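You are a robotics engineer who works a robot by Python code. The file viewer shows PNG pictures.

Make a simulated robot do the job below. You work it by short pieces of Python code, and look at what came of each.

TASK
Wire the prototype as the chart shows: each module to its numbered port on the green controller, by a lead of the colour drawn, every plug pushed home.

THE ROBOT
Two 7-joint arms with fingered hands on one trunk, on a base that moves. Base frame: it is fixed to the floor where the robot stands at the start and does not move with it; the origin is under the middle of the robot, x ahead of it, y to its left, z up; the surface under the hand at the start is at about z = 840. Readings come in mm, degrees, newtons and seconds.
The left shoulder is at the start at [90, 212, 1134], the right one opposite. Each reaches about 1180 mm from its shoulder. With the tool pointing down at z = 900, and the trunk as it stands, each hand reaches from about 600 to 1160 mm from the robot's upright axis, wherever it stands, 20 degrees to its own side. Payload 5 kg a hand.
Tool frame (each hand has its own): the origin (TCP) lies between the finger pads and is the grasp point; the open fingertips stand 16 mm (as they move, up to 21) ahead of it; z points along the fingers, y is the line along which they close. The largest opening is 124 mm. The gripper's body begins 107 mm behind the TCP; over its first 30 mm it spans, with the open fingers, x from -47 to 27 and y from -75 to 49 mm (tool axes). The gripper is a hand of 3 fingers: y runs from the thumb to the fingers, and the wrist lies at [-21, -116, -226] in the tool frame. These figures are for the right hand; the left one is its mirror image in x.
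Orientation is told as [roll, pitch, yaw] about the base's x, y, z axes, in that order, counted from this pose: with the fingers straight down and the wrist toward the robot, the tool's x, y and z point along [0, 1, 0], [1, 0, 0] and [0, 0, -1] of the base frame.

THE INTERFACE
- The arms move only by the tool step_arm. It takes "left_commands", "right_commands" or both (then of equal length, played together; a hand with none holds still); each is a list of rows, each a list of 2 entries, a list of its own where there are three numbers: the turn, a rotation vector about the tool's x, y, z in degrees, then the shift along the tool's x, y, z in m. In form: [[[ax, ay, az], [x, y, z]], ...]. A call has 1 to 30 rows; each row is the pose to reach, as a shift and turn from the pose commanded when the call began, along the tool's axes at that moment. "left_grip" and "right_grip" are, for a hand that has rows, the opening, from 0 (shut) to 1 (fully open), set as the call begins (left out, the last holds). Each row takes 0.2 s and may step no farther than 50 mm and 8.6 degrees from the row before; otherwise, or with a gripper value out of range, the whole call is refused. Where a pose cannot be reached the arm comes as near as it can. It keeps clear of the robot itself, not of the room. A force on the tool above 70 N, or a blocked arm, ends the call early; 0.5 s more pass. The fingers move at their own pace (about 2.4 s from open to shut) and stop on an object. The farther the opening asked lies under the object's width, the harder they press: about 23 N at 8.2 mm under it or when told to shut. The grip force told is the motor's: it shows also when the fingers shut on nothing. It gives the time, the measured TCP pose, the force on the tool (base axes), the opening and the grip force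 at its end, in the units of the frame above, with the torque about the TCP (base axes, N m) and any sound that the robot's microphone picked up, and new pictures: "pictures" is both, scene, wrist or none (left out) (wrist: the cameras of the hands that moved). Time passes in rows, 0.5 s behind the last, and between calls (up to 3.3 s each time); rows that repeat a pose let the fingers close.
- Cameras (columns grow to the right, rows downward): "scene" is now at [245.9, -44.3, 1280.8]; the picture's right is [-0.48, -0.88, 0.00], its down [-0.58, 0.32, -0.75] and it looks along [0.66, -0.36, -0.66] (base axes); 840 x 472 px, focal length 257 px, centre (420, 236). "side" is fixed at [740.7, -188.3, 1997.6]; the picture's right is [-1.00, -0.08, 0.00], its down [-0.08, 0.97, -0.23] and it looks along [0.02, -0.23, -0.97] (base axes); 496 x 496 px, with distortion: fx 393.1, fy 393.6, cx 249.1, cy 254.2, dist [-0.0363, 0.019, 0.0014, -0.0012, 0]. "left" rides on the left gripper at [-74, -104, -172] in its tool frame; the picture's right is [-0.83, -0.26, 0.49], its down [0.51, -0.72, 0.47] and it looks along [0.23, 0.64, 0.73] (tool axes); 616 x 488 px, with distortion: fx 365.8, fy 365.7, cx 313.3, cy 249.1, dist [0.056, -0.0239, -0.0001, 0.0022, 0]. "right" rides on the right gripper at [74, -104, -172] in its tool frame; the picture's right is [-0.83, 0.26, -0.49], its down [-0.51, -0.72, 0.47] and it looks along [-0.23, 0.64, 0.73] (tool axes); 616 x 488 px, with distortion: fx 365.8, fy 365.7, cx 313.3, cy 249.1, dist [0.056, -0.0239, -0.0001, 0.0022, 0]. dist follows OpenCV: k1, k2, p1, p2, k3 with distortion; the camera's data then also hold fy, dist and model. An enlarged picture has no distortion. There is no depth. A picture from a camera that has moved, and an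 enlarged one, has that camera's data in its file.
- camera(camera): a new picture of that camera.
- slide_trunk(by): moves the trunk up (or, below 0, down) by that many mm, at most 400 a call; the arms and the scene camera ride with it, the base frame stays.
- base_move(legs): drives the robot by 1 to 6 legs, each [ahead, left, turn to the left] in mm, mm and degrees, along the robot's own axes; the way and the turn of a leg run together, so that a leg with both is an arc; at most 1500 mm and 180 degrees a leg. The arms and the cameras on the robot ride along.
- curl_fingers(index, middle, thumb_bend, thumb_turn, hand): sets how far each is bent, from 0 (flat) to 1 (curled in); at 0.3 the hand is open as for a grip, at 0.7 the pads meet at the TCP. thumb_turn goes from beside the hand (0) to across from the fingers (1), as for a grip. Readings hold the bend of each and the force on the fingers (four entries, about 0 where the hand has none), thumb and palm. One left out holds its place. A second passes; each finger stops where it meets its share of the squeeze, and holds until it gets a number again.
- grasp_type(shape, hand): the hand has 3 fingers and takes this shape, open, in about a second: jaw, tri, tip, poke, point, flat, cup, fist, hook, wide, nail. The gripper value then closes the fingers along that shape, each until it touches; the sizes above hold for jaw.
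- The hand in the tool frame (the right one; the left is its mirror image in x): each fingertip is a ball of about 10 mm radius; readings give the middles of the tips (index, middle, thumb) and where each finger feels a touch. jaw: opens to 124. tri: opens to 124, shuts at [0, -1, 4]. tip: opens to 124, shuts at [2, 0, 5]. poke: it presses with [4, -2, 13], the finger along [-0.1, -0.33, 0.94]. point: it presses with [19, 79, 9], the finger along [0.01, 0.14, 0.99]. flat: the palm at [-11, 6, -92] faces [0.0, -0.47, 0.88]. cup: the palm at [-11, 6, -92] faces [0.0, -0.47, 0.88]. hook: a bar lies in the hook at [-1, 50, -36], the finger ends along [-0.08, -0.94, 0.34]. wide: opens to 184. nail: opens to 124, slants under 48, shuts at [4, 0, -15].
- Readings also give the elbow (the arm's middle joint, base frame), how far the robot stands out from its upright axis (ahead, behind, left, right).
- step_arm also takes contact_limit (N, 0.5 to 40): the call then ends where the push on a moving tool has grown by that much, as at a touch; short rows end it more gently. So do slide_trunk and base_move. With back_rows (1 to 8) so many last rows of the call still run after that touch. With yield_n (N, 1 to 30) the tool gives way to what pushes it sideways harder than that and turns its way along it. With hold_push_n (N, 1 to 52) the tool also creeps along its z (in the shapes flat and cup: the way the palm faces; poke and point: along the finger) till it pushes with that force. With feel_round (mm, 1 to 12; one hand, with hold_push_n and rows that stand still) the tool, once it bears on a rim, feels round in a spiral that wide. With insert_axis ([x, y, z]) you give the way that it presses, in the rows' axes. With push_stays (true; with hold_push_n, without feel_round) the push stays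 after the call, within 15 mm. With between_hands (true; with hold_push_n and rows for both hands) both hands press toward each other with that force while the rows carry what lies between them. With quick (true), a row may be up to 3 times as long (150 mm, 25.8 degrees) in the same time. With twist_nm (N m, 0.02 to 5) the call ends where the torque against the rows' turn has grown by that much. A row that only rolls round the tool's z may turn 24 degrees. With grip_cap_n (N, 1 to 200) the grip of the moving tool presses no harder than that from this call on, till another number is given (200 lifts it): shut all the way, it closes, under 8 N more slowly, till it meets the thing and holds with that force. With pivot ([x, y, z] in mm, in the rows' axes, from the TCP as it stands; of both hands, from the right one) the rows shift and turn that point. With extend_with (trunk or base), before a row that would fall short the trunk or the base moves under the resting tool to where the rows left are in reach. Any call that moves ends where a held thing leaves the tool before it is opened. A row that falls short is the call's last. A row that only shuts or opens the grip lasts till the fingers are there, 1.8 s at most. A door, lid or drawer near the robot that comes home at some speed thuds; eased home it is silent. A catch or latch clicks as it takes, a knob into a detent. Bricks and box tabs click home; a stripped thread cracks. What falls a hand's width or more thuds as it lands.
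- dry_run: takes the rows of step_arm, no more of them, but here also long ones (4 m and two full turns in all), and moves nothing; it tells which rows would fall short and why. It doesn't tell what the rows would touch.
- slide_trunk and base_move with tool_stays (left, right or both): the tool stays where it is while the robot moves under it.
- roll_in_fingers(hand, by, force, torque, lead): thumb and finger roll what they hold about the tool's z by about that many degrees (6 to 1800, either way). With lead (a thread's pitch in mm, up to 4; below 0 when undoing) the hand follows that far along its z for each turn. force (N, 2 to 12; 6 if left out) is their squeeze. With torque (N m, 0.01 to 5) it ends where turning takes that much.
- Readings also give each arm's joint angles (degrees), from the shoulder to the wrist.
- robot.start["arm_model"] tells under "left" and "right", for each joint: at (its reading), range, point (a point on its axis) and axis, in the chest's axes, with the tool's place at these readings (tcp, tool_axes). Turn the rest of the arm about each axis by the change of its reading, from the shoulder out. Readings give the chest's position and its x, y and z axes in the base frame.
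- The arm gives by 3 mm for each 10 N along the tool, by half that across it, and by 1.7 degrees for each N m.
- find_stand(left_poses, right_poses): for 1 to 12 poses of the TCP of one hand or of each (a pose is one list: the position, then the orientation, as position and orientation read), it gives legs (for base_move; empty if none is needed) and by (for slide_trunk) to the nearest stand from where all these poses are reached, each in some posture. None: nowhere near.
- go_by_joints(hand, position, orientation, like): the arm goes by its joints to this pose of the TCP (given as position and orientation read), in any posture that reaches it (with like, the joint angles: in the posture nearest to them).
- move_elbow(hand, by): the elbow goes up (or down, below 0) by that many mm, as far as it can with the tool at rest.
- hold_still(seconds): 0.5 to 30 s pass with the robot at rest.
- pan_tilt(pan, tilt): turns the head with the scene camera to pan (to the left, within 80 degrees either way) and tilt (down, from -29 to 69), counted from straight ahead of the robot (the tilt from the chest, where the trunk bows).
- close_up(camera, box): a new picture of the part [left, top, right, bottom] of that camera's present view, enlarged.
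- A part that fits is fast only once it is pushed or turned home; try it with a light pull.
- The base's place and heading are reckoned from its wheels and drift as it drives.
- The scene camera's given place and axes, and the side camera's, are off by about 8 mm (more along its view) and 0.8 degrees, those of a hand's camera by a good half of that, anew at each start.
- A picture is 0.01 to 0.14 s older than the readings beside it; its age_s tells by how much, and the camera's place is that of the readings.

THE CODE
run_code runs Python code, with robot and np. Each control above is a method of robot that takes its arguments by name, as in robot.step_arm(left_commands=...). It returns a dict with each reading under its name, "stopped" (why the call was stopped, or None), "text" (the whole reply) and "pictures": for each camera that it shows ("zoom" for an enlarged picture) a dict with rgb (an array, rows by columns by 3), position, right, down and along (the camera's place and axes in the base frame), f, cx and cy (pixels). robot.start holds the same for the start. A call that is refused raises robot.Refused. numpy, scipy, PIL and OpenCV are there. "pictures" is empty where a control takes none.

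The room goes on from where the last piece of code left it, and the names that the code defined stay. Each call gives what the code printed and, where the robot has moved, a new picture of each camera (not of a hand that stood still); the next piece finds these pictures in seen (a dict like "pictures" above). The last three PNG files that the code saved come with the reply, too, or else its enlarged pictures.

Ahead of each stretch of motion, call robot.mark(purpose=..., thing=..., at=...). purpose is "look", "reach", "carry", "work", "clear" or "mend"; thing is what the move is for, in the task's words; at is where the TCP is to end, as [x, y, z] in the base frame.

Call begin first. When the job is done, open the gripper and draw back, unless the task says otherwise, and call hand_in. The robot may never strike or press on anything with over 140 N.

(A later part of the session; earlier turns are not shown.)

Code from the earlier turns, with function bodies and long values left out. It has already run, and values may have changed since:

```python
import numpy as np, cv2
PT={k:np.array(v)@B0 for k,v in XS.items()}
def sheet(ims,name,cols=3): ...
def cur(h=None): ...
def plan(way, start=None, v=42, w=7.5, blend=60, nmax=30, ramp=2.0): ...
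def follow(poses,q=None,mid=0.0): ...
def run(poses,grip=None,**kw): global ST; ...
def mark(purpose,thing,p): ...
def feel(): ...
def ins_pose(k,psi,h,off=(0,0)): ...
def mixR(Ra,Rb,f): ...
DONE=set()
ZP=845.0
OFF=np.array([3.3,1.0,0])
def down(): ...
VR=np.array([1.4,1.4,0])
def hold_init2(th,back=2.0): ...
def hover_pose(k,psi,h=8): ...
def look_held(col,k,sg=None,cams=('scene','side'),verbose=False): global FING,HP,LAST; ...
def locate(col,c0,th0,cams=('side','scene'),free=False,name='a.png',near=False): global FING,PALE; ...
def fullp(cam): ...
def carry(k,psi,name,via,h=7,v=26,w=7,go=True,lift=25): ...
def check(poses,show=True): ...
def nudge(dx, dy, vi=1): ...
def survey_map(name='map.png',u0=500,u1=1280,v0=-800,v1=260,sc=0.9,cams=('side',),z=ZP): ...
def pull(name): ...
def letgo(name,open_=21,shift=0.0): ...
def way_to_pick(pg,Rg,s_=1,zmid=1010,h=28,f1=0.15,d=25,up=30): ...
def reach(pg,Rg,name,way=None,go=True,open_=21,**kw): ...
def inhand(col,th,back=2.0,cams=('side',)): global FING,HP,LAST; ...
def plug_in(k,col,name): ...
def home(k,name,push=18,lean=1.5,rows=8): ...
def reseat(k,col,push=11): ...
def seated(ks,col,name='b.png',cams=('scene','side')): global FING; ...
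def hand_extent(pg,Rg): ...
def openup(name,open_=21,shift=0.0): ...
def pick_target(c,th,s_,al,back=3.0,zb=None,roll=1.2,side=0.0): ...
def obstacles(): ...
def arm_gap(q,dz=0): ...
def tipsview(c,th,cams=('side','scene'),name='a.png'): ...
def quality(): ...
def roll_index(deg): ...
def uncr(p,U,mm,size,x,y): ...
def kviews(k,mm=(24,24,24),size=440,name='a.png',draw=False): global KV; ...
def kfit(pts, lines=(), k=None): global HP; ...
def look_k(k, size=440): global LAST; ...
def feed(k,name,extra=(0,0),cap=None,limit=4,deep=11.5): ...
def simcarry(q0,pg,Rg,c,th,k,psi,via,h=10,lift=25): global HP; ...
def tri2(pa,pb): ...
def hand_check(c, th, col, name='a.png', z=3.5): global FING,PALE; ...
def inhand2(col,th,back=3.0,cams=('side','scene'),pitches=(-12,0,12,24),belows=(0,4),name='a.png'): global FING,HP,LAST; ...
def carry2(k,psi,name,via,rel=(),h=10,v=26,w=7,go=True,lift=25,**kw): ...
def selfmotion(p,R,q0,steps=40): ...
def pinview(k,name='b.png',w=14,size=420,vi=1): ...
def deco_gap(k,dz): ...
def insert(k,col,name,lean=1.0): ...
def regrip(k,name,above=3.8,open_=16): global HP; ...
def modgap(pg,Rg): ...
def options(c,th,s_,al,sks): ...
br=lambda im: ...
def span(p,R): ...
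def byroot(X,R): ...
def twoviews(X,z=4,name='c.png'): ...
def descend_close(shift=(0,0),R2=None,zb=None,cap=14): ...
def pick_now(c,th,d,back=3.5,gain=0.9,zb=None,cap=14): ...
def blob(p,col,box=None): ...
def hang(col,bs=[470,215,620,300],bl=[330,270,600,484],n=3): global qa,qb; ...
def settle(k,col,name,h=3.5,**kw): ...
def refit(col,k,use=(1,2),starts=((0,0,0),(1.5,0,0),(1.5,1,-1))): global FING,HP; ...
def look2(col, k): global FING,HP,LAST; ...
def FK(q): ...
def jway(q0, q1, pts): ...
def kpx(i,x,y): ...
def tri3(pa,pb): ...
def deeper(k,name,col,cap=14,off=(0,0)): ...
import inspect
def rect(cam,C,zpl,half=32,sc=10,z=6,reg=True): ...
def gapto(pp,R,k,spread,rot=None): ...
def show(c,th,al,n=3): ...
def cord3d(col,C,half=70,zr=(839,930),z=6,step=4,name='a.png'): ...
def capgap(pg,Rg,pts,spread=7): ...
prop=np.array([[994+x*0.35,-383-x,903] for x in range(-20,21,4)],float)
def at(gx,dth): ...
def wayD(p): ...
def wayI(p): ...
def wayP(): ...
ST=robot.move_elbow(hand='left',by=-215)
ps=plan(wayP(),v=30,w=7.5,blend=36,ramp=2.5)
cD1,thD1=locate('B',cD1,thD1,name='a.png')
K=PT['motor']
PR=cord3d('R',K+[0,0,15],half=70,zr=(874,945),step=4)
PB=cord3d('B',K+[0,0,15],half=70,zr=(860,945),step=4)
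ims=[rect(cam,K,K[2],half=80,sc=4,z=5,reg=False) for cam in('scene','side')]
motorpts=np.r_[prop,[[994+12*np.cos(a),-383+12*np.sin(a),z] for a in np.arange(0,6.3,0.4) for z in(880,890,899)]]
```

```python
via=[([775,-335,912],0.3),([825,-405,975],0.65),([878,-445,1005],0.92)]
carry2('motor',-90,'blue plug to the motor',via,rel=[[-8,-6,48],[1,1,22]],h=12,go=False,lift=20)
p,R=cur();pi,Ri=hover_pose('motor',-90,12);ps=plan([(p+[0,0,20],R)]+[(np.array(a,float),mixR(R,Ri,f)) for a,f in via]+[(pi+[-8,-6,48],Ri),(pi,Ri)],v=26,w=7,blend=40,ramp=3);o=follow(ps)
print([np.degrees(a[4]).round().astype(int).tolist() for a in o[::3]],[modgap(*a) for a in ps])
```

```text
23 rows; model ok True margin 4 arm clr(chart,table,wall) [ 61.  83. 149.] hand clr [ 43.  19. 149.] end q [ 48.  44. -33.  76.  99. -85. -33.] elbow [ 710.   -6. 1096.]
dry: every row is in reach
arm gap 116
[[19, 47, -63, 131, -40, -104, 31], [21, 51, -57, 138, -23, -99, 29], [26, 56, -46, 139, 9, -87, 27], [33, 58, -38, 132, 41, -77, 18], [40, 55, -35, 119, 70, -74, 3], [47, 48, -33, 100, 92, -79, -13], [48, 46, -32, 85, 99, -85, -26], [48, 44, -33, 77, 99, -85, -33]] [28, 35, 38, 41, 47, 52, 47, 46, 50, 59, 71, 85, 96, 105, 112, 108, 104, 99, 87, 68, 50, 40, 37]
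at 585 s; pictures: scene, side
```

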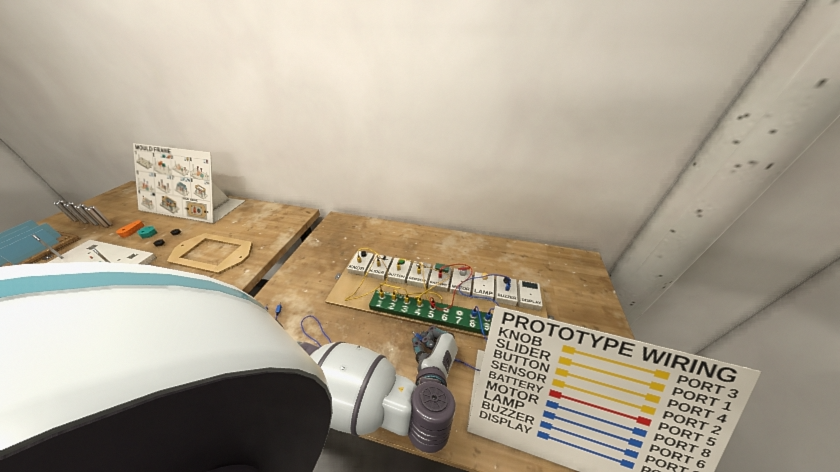

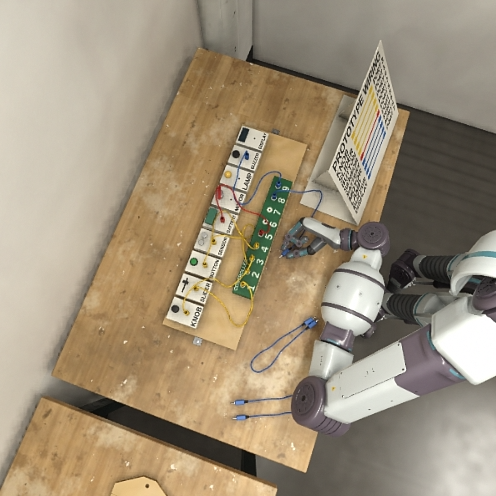

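```python
if carry2('motor',-90,'blue plug to the motor',via,rel=[[-8,-6,48],[1,1,22]],h=14,go=True,lift=20):
    tip=look_held('B','motor');pinview('motor',name='c.png');twoviews(PT['motor']+[-70,-40,15],z=4,name='b.png')
```

```text
23 rows; model ok True margin 4 arm clr(chart,table,wall) [ 61.  83. 149.] hand clr [ 43.  19. 149.] end q [ 48.  44. -33.  76.  99. -85. -33.] elbow [ 710.   -6. 1096.]
dry: every row is in reach
arm gap 117
t 590.3 stop:  | tcp [ 964.2 -379.6  922.5] F [-0.9 -0.1 -0.2] w 10.4 gf 6.5 | q [48, 43, -32, 76, 99, -86, -33] elbow [ 713.   -7. 1092.]
tips [[-2.9, 13.7, 5.3], [13.2, -2.9, -71.7], [-0.3, -14.3, 2.9]] z [np.float64(919.5), np.float64(920.4)] forces [5.5, 0.0, 0.1, 0.1, 5.6, 0.1] touch [[-2.6, 5.9, 4.9], None, [-1.0, -6.5, 4.4]]
fit change [-0.9 -1.   0.5 -4.  -0.4 -4.3] | tip-socket [ 1.92  4.51 12.55] | tilt u,v deg [-0.8  4.3] | rel pinch [3.9 1.9 4.1] | vis-read [2.1 0.8 0.3]
px per mm 15.5
at 591 s; pictures: scene, left, side, a.png, c.png, b.png
```

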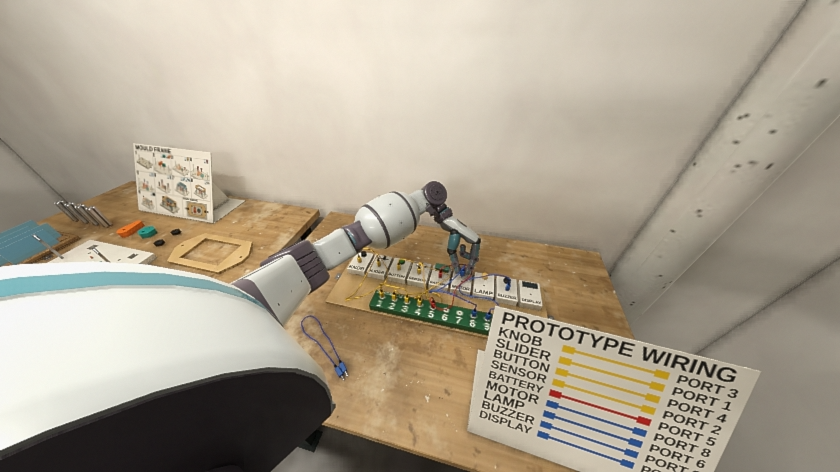

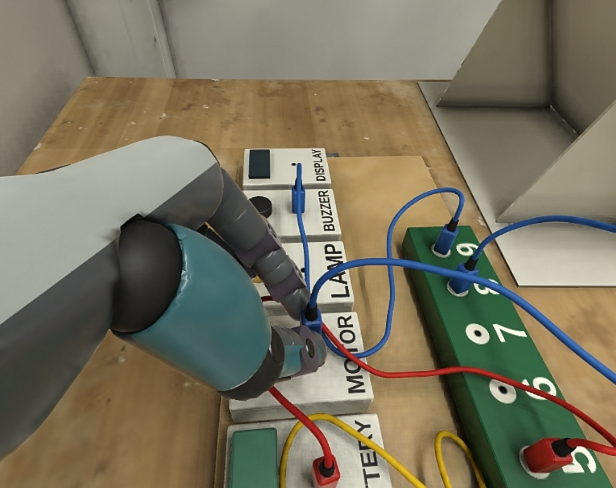

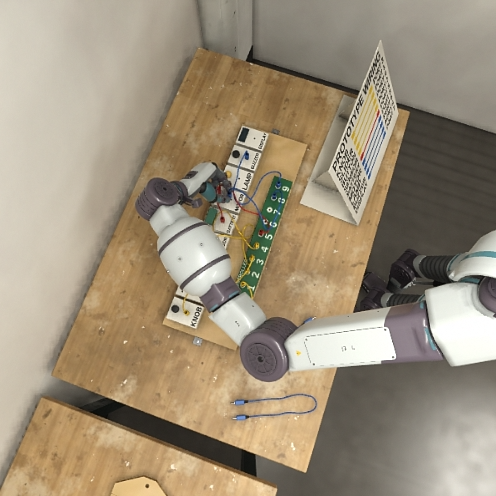

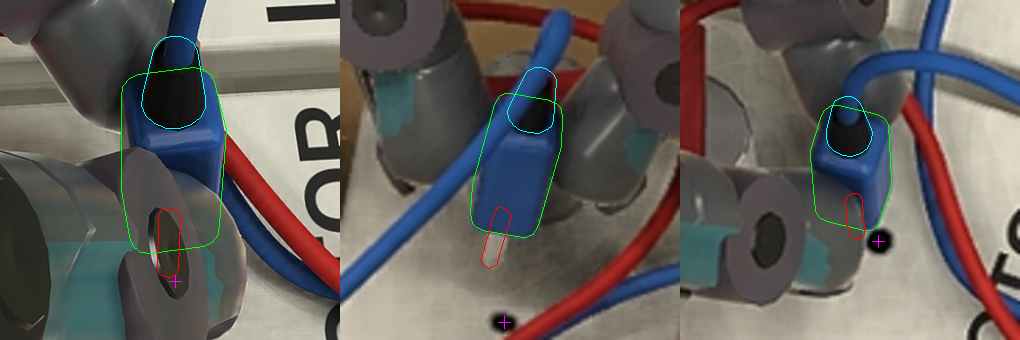

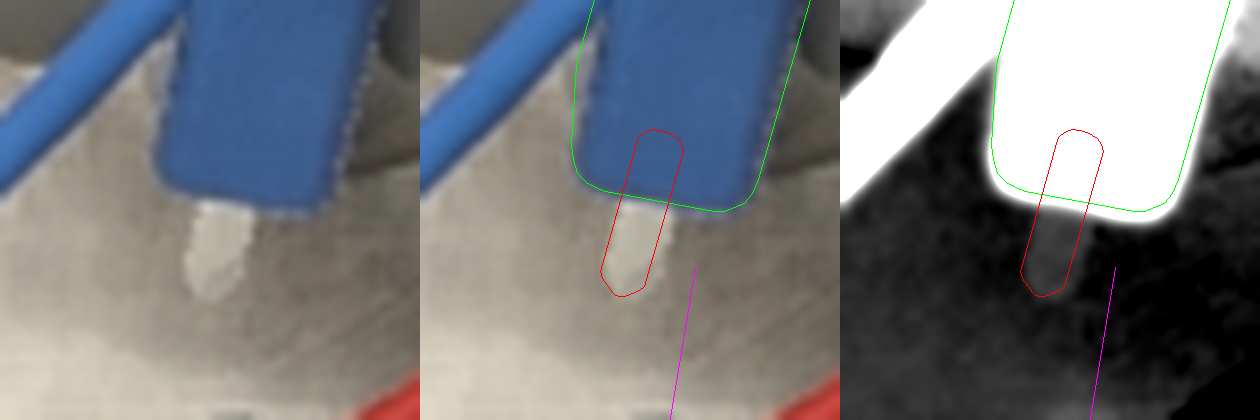

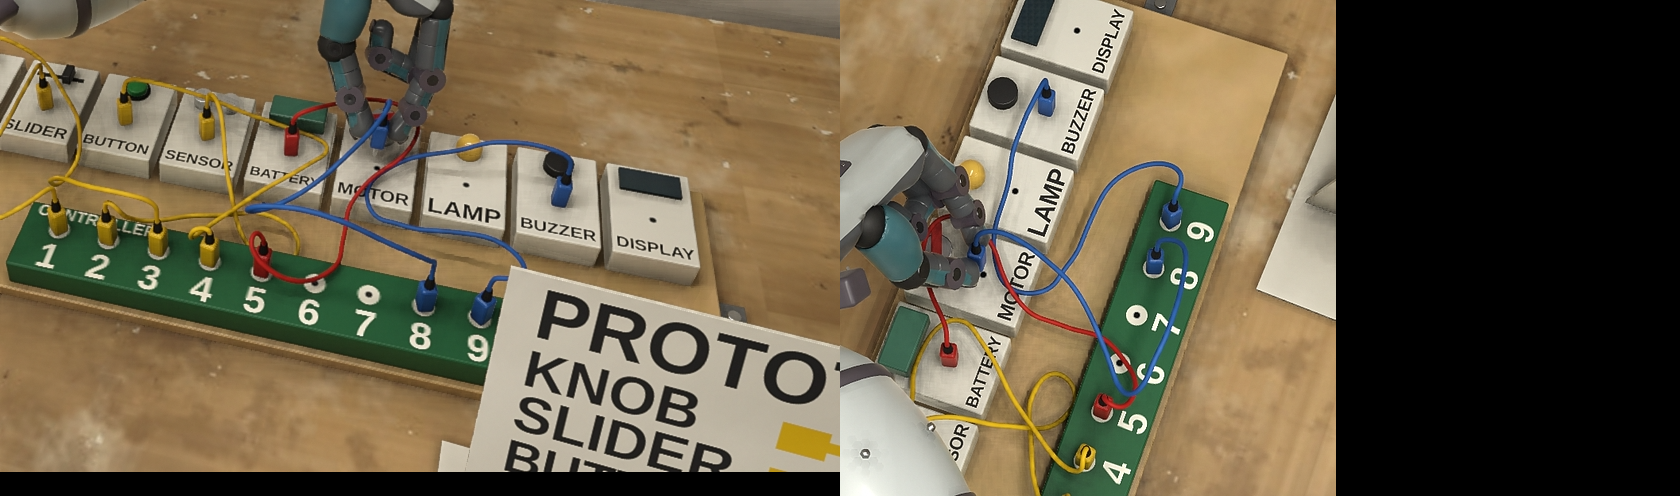

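```python
nudge(0.35,0.3);settle('motor','B','blue plug to the motor',h=3.2)
p,R=cur();print('motor gap at full depth',capgap(p+[0,0,-18]+VR-OFF,R,motorpts,0)+1.7)
```

```text
tip moved by [-0.17 -0.32  0.  ] tilt [-1.  4.]
t 592.0 stop:  | tcp [ 960.4 -382.   912.6] F [ 0.2 -0.7 -0.6] w 10.4 gf 6.3 | q [45, 43, -30, 76, 100, -84, -37] elbow [ 698.   -5. 1084.]
fit change [-0.3 -0.  -0.1  0.3  0.3  0.7] | tip-socket [-0.46 -0.53  3.22] | tilt u,v deg [ 0.7 -0.3] | rel pinch [3.5 1.8 3.8] | vis-read [2.6 0.6 0.6]
px per mm 15.4
motor gap at full depth 5.4
at 592 s; pictures: scene, left, side, a.png, b.png
```

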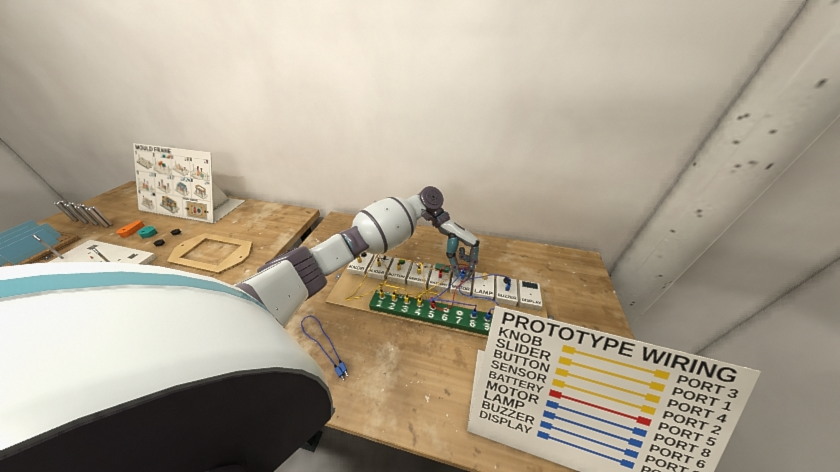

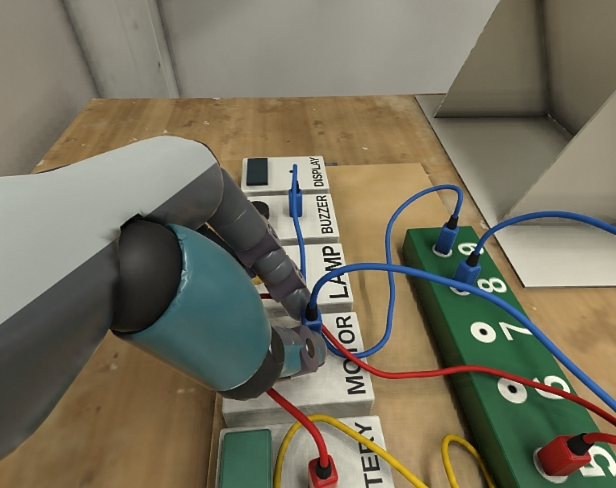

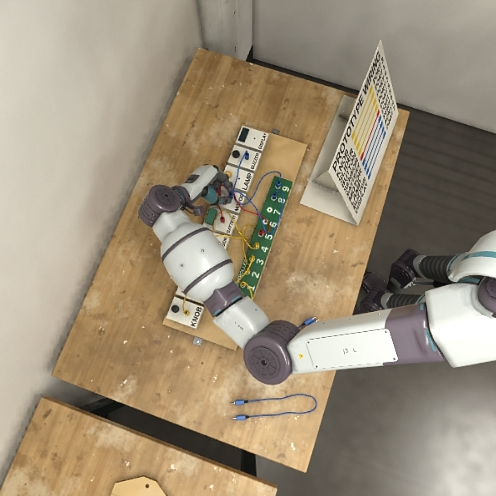

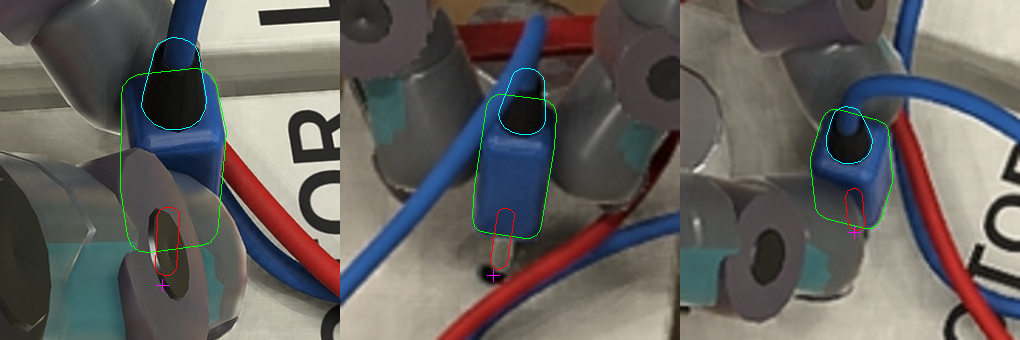

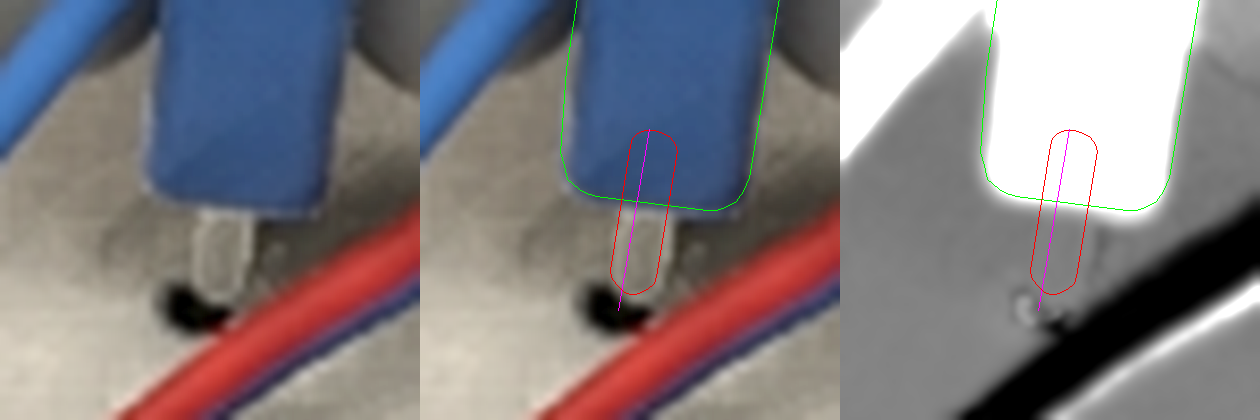

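```python
nudge(0.45,0.55);feed('motor','push the blue plug home in the motor',limit=3,deep=8.2);tip=look_held('B','motor');pinview('motor')
```

```text
tip moved by [-0.44 -0.49  0.  ] tilt [ 0.2 -0.8]
t 594.8 stop: stopped in row 10 (left hand): the force on the tool changed by as much as  | tcp [ 960.  -382.3  905.2] F [-0.5  0.5 -1.4] w 10.0 gf 3.0 | q [45, 43, -30, 75, 100, -84, -37] elbow [ 699.   -5. 1082.]
depth about 4.2
fit change [-0.8  0.2  1.3 -1.9  1.9 -1.9] | tip-socket [-0.71  1.01 -3.39] | tilt u,v deg [2.2 2.5] | rel pinch [2.7 1.6 5.5] | vis-read [3.4 1.4 0.6]
px per mm 15.4
at 595 s; pictures: scene, left, side, a.png, b.png
```

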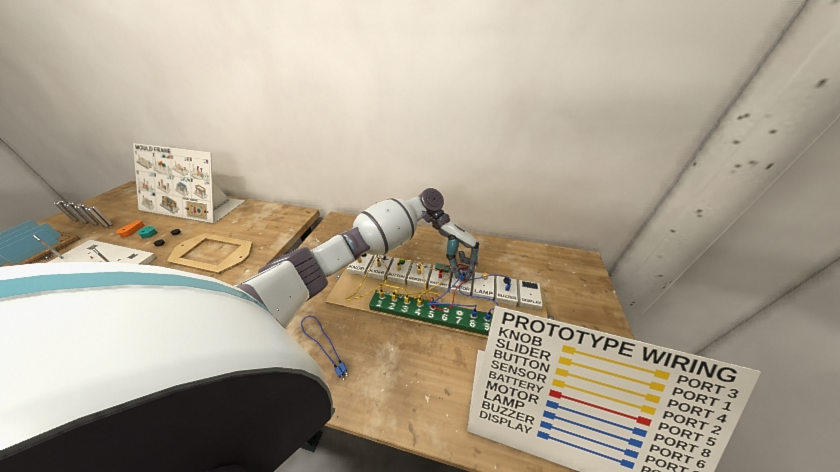

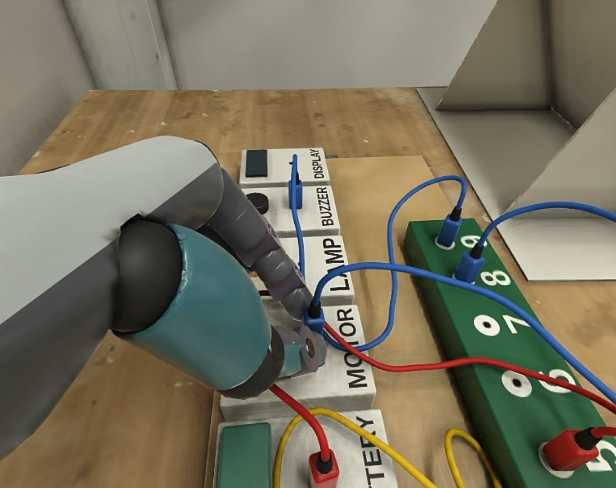

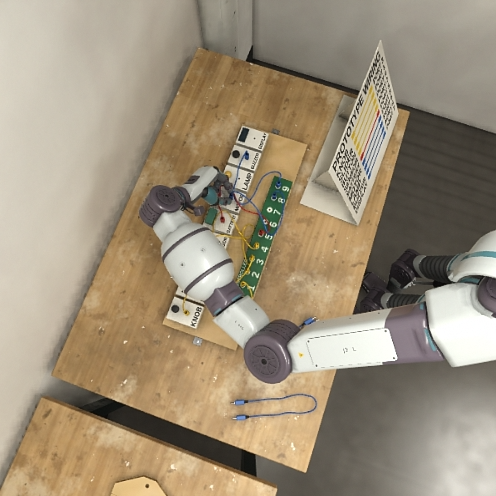

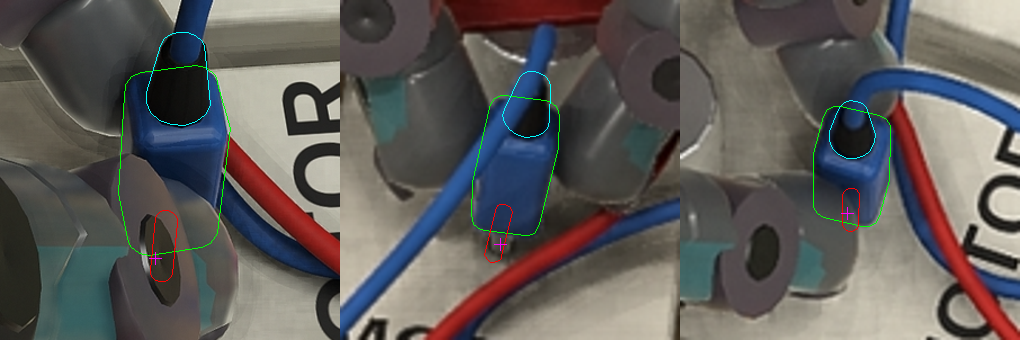

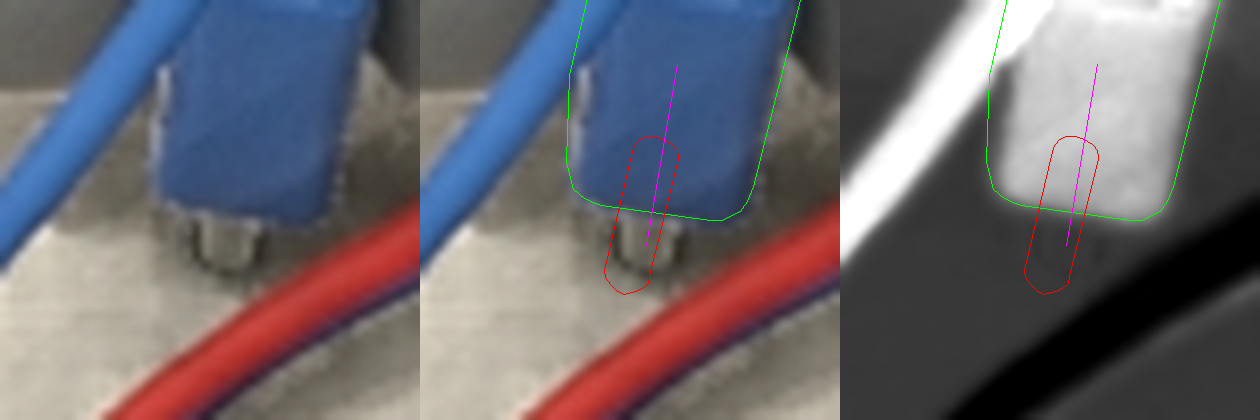

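```python
tip=deeper('motor','push the blue plug home in the motor','B',cap=9,off=(0.3,0.8));feel()
```

```text
t 596.4 stop:  | tcp [ 961.3 -382.4  905. ] F [-0.8 -0.   3.9] w 8.9 gf 8.3 | q [45, 43, -30, 75, 100, -84, -37] elbow [ 698.   -7. 1081.]
fit change [-0.4  0.8  0.2  0.9 -0.9  1.7] | tip-socket [-0.64  0.67 -4.07] | tilt u,v deg [1.4 0.7] | rel pinch [2.4 2.4 5.8] | vis-read [ 2.6  3.  -0.2]
tips [[-2.7, 14.5, 4.9], [13.0, -2.5, -69.4], [-0.1, -14.4, 3.0]] z [np.float64(903.1), np.float64(901.8)] forces [5.9, 0.0, 0.1, 0.1, 5.9, 0.0] touch [[-1.7, 7.1, 4.2], None, [-0.8, -5.3, 4.7]]
at 596 s; pictures: scene, side, a.png
```

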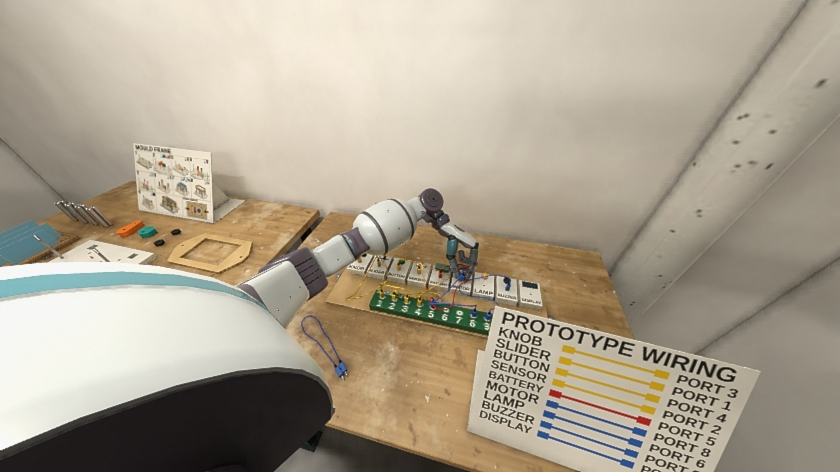

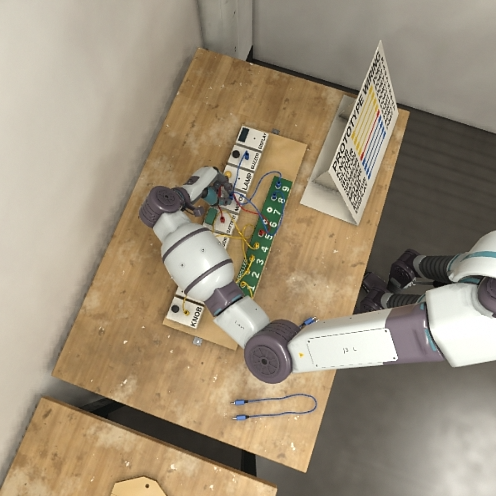

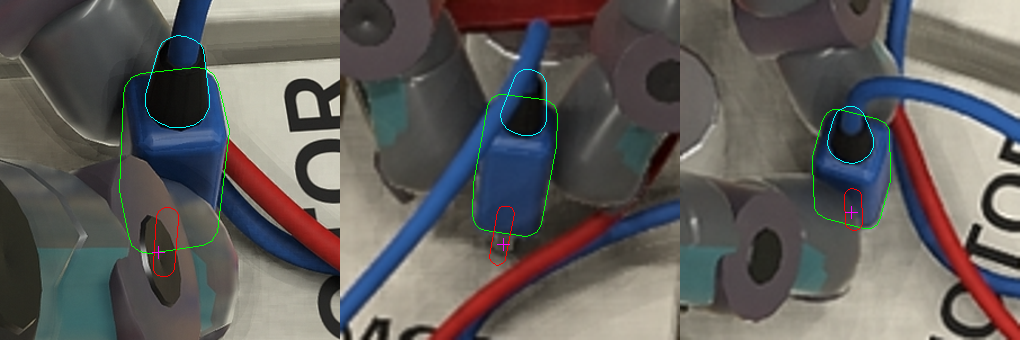

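```python
regrip('motor','push the blue plug home in the motor',above=5.0,open_=17);tip=look_held('B','motor');pinview('motor')
```

```text
shift [-4.6 -0.2  2.2]
t 598.1 stop:  | tcp [ 956.5 -380.2  906.5] F [ 0.4 -0.3 -0.3] w 17.5 gf 0.2 | q [45, 43, -30, 76, 100, -84, -37] elbow [ 695.   -2. 1081.]
t 599.3 stop:  | tcp [ 956.6 -380.1  906.5] F [ 0.3 -0.5 -0.3] w 6.6 gf 22.9 | q [45, 43, -30, 76, 100, -84, -37] elbow [ 695.   -2. 1081.]
tips [[-3.7, 10.5, 5.2], [12.2, -5.4, -62.2], [1.7, -13.3, 3.3]] z [np.float64(904.7), np.float64(902.1)] forces [21.0, 0.1, 0.1, 0.0, 21.0, 0.0] touch [[-2.0, 5.6, 4.1], None, [-0.9, -6.9, 4.0]]
fit change [-2.6 -2.9  1.5 -1.   0.5  4.2] | tip-socket [-1.03  0.81 -3.23] | tilt u,v deg [ 2.3 -3.5] | rel pinch [1.8 1.5 1.5] | vis-read [ 2.4  0.1 -1.3]
px per mm 15.4
at 599 s; pictures: scene, left, side, a.png, b.png
```

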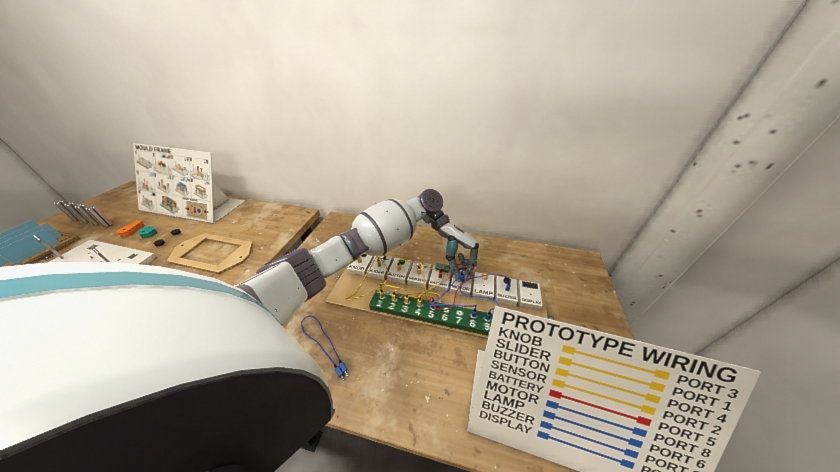

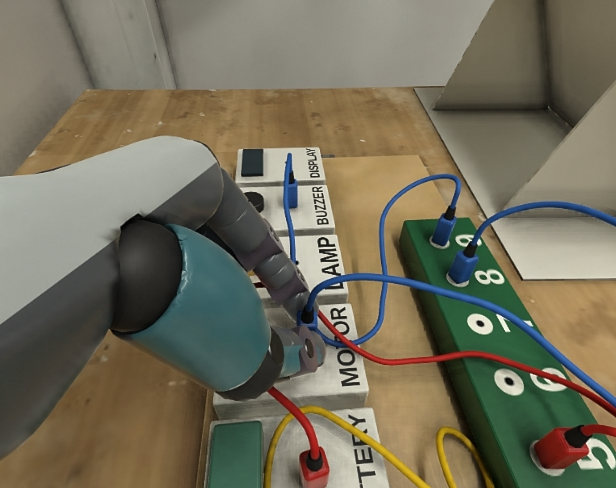

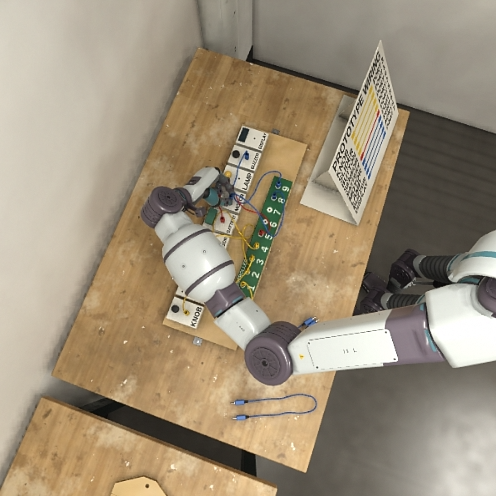

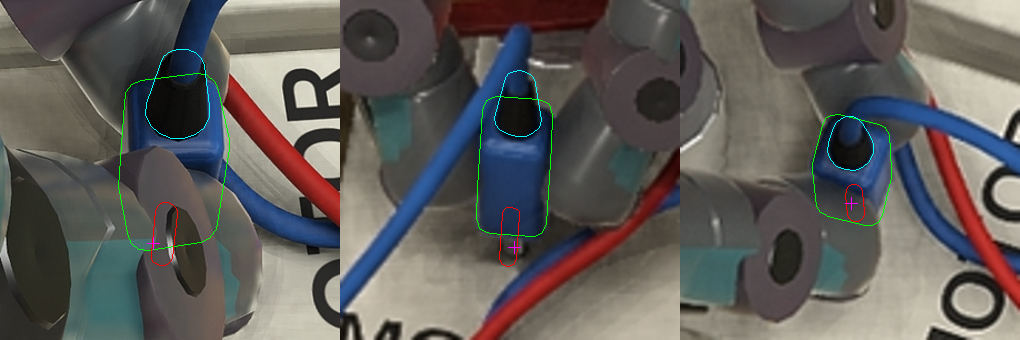

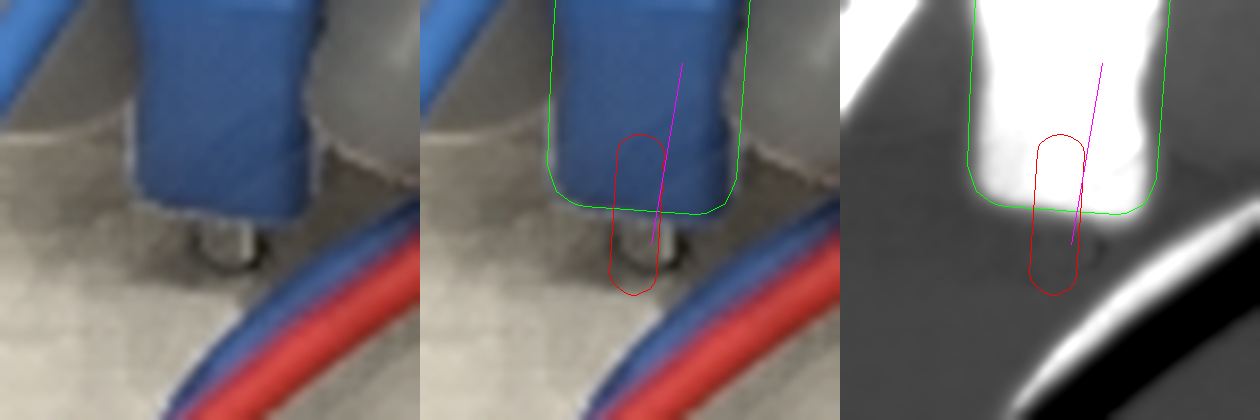

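```python
p,R=cur();o=np.array([0.5,-2.0,0]);mark('work','push the blue plug home in the motor',p+[0,0,-11])
run([(p+o*0.6,R)]+[(p+o,R)]*8,hold_push_n=17,insert_axis=down(),grip_cap_n=200);snap='snap' in ST['text'];print('pressed',round(p[2]-cur()[0][2],1),snap);feel()
tip=look_held('B','motor');pinview('motor')
if snap and tip[2]<-12.4: DONE.add('motor');print('DONE')
```

```text
t 601.3 stop:  | tcp [ 958.2 -382.6  895.2] F [ 1.5  2.1 16.9] w 6.5 gf 22.9 | q [45, 42, -30, 74, 100, -84, -38] elbow [ 697.  -11. 1075.]
    heard: snap
pressed 11.3 True
tips [[-3.7, 10.5, 5.2], [12.1, -3.9, -70.5], [-0.6, -14.1, 2.8]] z [np.float64(893.4), np.float64(892.5)] forces [24.7, 0.0, 0.0, 0.0, 29.6, 0.1] touch [[-2.8, 5.1, 3.6], None, [-0.5, -7.5, 4.4]]
fit change [-1.   0.5  0.4  0.6 -2.1 -2.8] | tip-socket [ -0.9    0.39 -12.69] | tilt u,v deg [-0. -1.] | rel pinch [1.5 2.4 1. ] | vis-read [ 2.4  1.5 -0.4]
px per mm 15.2
DONE
at 601 s; pictures: scene, left, side, a.png, b.png
```

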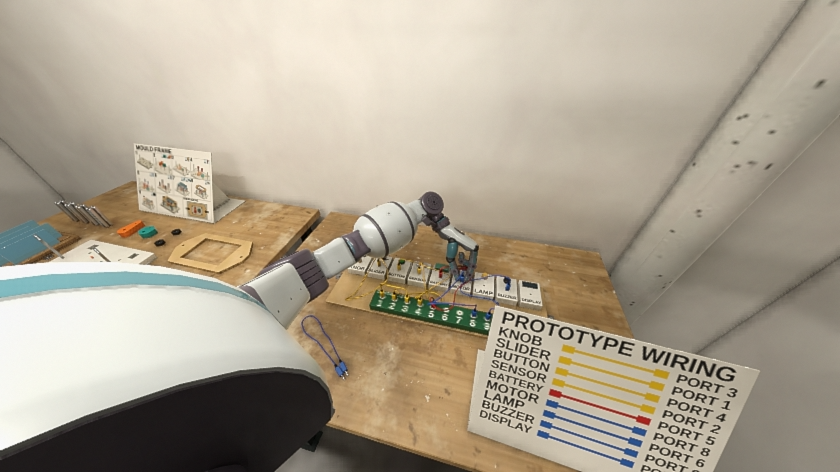

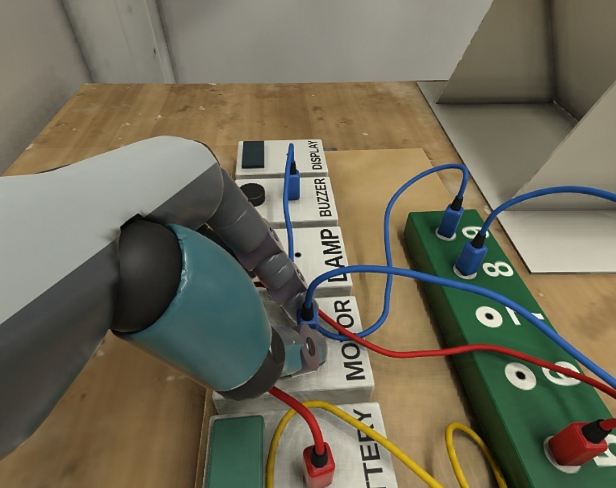

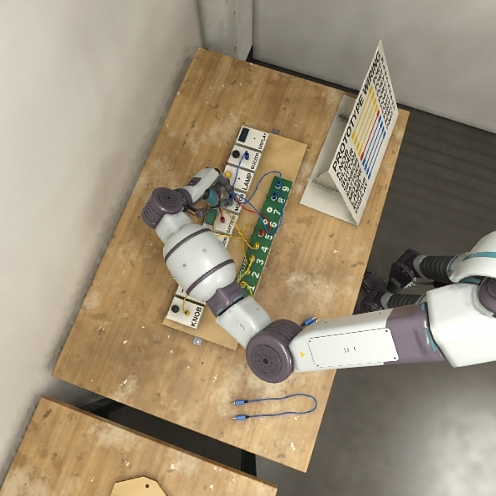

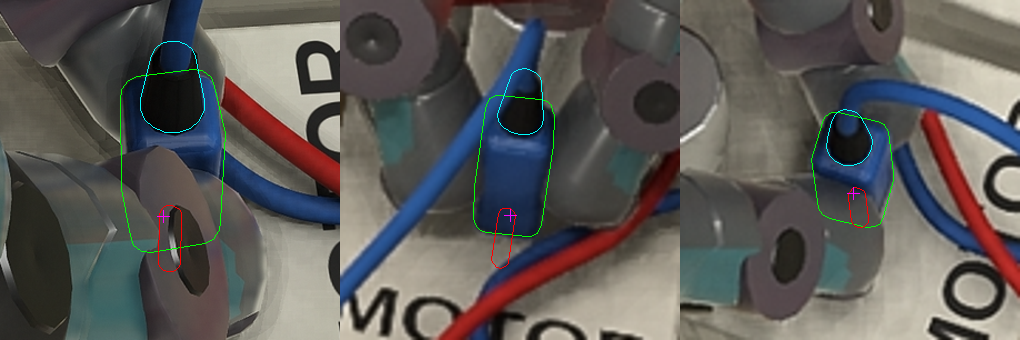

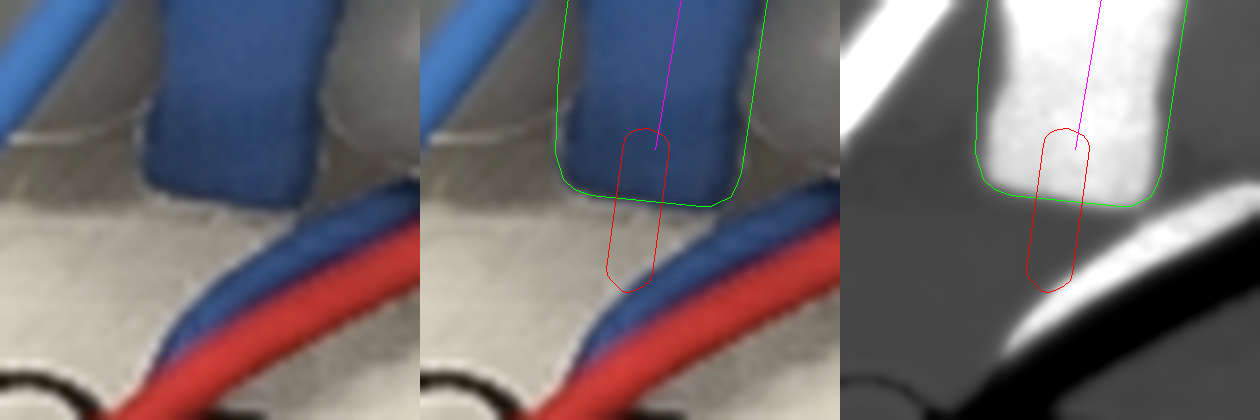

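```python
seated(['motor','battery'],{'motor':'B','battery':'R'});survey_map('map.png',u0=490,u1=1060,v0=-680,v1=240,sc=1.4)
PB=cord3d('B',PT[7]+[30,0,50],half=130,zr=(860,1020),step=5,z=4);print((PB[np.argsort(PB[:,1])]).round().astype(int).tolist())
```

```text
motor gap under the body 0.67 tilt [ 0.5 -1.3] yaw 0 score 286
battery gap under the body 0.3 tilt [ 0.4 -0.6] yaw 8 score 304
[[957, -511, 933], [945, -510, 946], [960, -502, 932], [870, -494, 906], [961, -494, 930], [852, -492, 928], [878, -488, 905], [963, -486, 926], [842, -480, 952], [883, -480, 905], [964, -478, 923], [837, -477, 900], [836, -475, 928], [888, -474, 900], [836, -471, 914], [964, -469, 919], [836, -467, 880], [833, -465, 970], [890, -465, 898], [965, -462, 914], [892, -456, 896], [833, -455, 972], [963, -454, 910], [894, -447, 894], [963, -447, 904], [832, -445, 972], [866, -439, 1013], [895, -439, 890], [962, -438, 899], [872, -436, 1004], [832, -434, 900], [816, -433, 928], [877, -432, 996], [841, -432, 908], [963, -431, 894], [895, -429, 889], [825, -429, 944], [810, -428, 920], [816, -428, 940], [830, -427, 974], [840, -427, 920], [880, -426, 988], [815, -422, 953], [830, -421, 931], [897, -420, 888], [882, -420, 983], [831, -416, 970], [884, -413, 977], [822, -412, 982], [808, -412, 960], [900, -411, 885], [837, -409, 965], [885, -406, 971], [813, -405, 996], [903, -403, 882], [804, -403, 963], [827, -402, 978], [917, -402, 864], [806, -394, 1006], [801, -393, 966], [906, -393, 882], [916, -389, 872], [893, -388, 946], [947, -388, 880], [833, -388, 1016], [961, -386, 896], [951, -385, 904], [886, -385, 979], [926, -384, 930], [799, -384, 967], [896, -383, 935], [944, -382, 898], [924, -382, 880], [918, -382, 929], [943, -381, 940], [913, -381, 892], [875, -381, 862], [890, -381, 965],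 [933, -380, 944], [958, -380, 912], [884, -380, 992], [948, -379, 920], [924, -379, 946], [895, -379, 948], [908, -378, 931], [916, -377, 942], [889, -377, 977], [942, -376, 913], [796, -375, 970], [893, -373, 964], [866, -372, 872], [906, -372, 947], [934, -371, 912], [897, -369, 948], [918, -368, 921], [908, -367, 932], [795, -366, 970], [890, -365, 946], [858, -362, 881], [882, -361, 947], [874, -357, 946], [793, -356, 970], [867, -353, 945], [850, -352, 890], [794, -349, 1017], [860, -349, 942], [792, -348, 970], [854, -344, 938], [792, -343, 1007], [843, -342, 898], [791, -338, 998], [847, -338, 934], [791, -338, 968], [836, -333, 904], [840, -332, 930], [791, -332, 987], [791, -330, 965], [835, -326, 927], [791, -326, 978], [830, -325, 910], [793, -322, 960], [829, -320, 926], [793, -319, 968], [823, -317, 917], [823, -314, 924], [794, -314, 956], [816, -307, 923], [795, -307, 950], [808, -302, 930], [799, -302, 940]]
at 601 s; pictures: b.png, map.png
```

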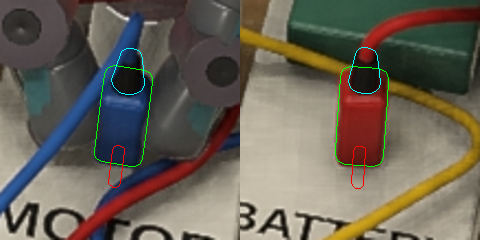

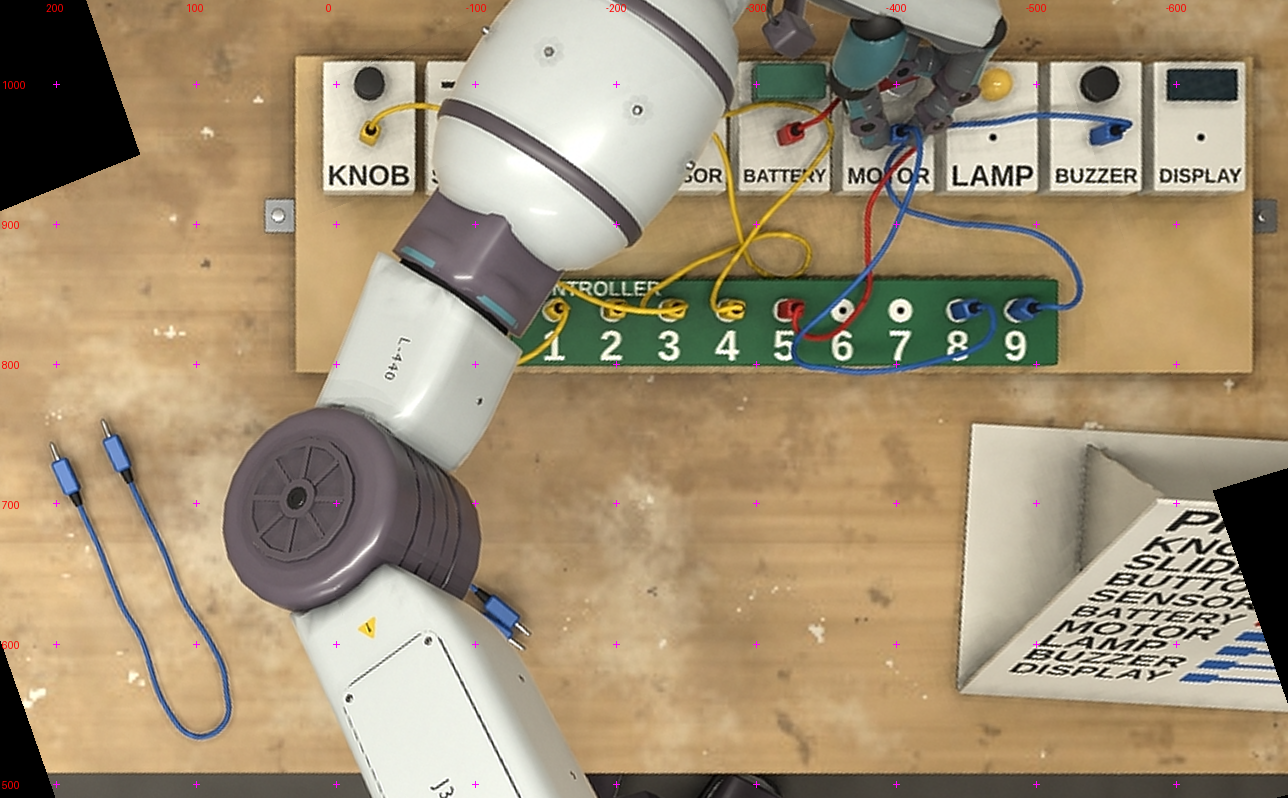

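```python
cA1,thA1=locate('B',np.array([735,157,ZP]),24,name='a.png');cA2,thA2=locate('B',np.array([718,193,ZP]),24,name='b.png')
options(cA1,thA1,1,57,[-20,-10,0])
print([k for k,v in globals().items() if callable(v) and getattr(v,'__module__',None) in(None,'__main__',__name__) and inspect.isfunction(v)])
p,R=cur();zt=R[:,2]
for sk in(0,-12):
    pg,Rg=pick_target(cA1,thA1+sk,1,57,back=5,roll=0.5)
    way=[(p+[4,0,22],R),(p+[12,0,85],R),([930,-270,1050],mixR(R,Rg,0.2)),([830,-20,1030],mixR(R,Rg,0.65)),(pg+[5,-15,85],mixR(R,Rg,0.97)),(pg+[0,0,28],Rg)]
    ps=plan(way,v=38,w=7.5,blend=36,ramp=2.5);r=check(ps+[(pg,Rg)]);o=follow(ps);print([np.degrees(a[4]).round().astype(int).tolist() for a in o[::4]],min(modgap(*a) for a in ps),min(arm_gap(a[4])[0] for a in o))
```

```text
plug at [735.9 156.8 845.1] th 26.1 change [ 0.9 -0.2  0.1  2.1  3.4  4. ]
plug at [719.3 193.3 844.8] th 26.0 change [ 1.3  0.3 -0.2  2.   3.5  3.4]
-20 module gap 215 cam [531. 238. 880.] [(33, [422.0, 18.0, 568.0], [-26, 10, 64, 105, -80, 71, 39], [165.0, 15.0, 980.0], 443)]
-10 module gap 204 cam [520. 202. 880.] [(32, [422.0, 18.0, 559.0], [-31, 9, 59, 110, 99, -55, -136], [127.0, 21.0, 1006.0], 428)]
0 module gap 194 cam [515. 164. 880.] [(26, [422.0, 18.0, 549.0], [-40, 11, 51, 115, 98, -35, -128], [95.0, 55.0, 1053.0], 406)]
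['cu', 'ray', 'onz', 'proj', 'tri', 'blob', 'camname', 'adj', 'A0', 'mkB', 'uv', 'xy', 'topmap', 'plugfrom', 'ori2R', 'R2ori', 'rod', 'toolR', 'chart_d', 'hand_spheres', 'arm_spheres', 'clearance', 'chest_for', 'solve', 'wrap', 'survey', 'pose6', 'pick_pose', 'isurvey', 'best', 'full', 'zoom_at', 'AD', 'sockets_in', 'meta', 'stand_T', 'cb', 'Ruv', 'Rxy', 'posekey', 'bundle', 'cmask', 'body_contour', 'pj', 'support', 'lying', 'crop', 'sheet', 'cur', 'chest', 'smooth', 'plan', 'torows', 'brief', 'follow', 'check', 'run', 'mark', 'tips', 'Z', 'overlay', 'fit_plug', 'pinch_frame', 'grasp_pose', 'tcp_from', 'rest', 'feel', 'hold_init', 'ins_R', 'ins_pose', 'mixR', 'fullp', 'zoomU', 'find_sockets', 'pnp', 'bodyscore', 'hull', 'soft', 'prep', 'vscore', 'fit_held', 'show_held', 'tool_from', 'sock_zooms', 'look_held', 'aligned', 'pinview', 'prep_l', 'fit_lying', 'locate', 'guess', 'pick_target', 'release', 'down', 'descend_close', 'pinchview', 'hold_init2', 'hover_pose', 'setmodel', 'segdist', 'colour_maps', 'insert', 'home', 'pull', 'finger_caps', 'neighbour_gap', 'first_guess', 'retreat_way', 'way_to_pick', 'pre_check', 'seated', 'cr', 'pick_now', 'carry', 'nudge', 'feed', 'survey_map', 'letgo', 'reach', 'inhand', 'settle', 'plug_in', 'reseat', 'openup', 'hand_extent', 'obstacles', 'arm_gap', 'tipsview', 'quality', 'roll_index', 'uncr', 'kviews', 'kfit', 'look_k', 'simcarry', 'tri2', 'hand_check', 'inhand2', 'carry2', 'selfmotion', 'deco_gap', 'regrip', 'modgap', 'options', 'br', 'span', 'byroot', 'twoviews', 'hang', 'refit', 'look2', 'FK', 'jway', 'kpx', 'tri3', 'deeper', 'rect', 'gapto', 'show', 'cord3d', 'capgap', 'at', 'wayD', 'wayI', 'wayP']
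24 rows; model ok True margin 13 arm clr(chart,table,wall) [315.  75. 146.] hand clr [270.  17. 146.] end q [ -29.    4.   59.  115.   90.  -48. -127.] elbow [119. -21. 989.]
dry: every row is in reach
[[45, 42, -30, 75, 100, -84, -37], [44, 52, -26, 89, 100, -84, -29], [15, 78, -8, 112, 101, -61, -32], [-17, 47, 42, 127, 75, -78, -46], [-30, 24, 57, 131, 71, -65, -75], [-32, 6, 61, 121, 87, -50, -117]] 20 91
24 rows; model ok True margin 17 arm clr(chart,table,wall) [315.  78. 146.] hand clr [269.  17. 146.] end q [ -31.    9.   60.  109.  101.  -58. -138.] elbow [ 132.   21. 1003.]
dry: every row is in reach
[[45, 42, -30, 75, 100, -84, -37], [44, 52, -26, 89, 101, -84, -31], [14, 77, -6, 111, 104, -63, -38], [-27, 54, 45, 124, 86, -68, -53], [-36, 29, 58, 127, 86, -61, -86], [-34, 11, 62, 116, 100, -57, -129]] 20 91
at 601 s; pictures: scene, side, a.png, b.png
```

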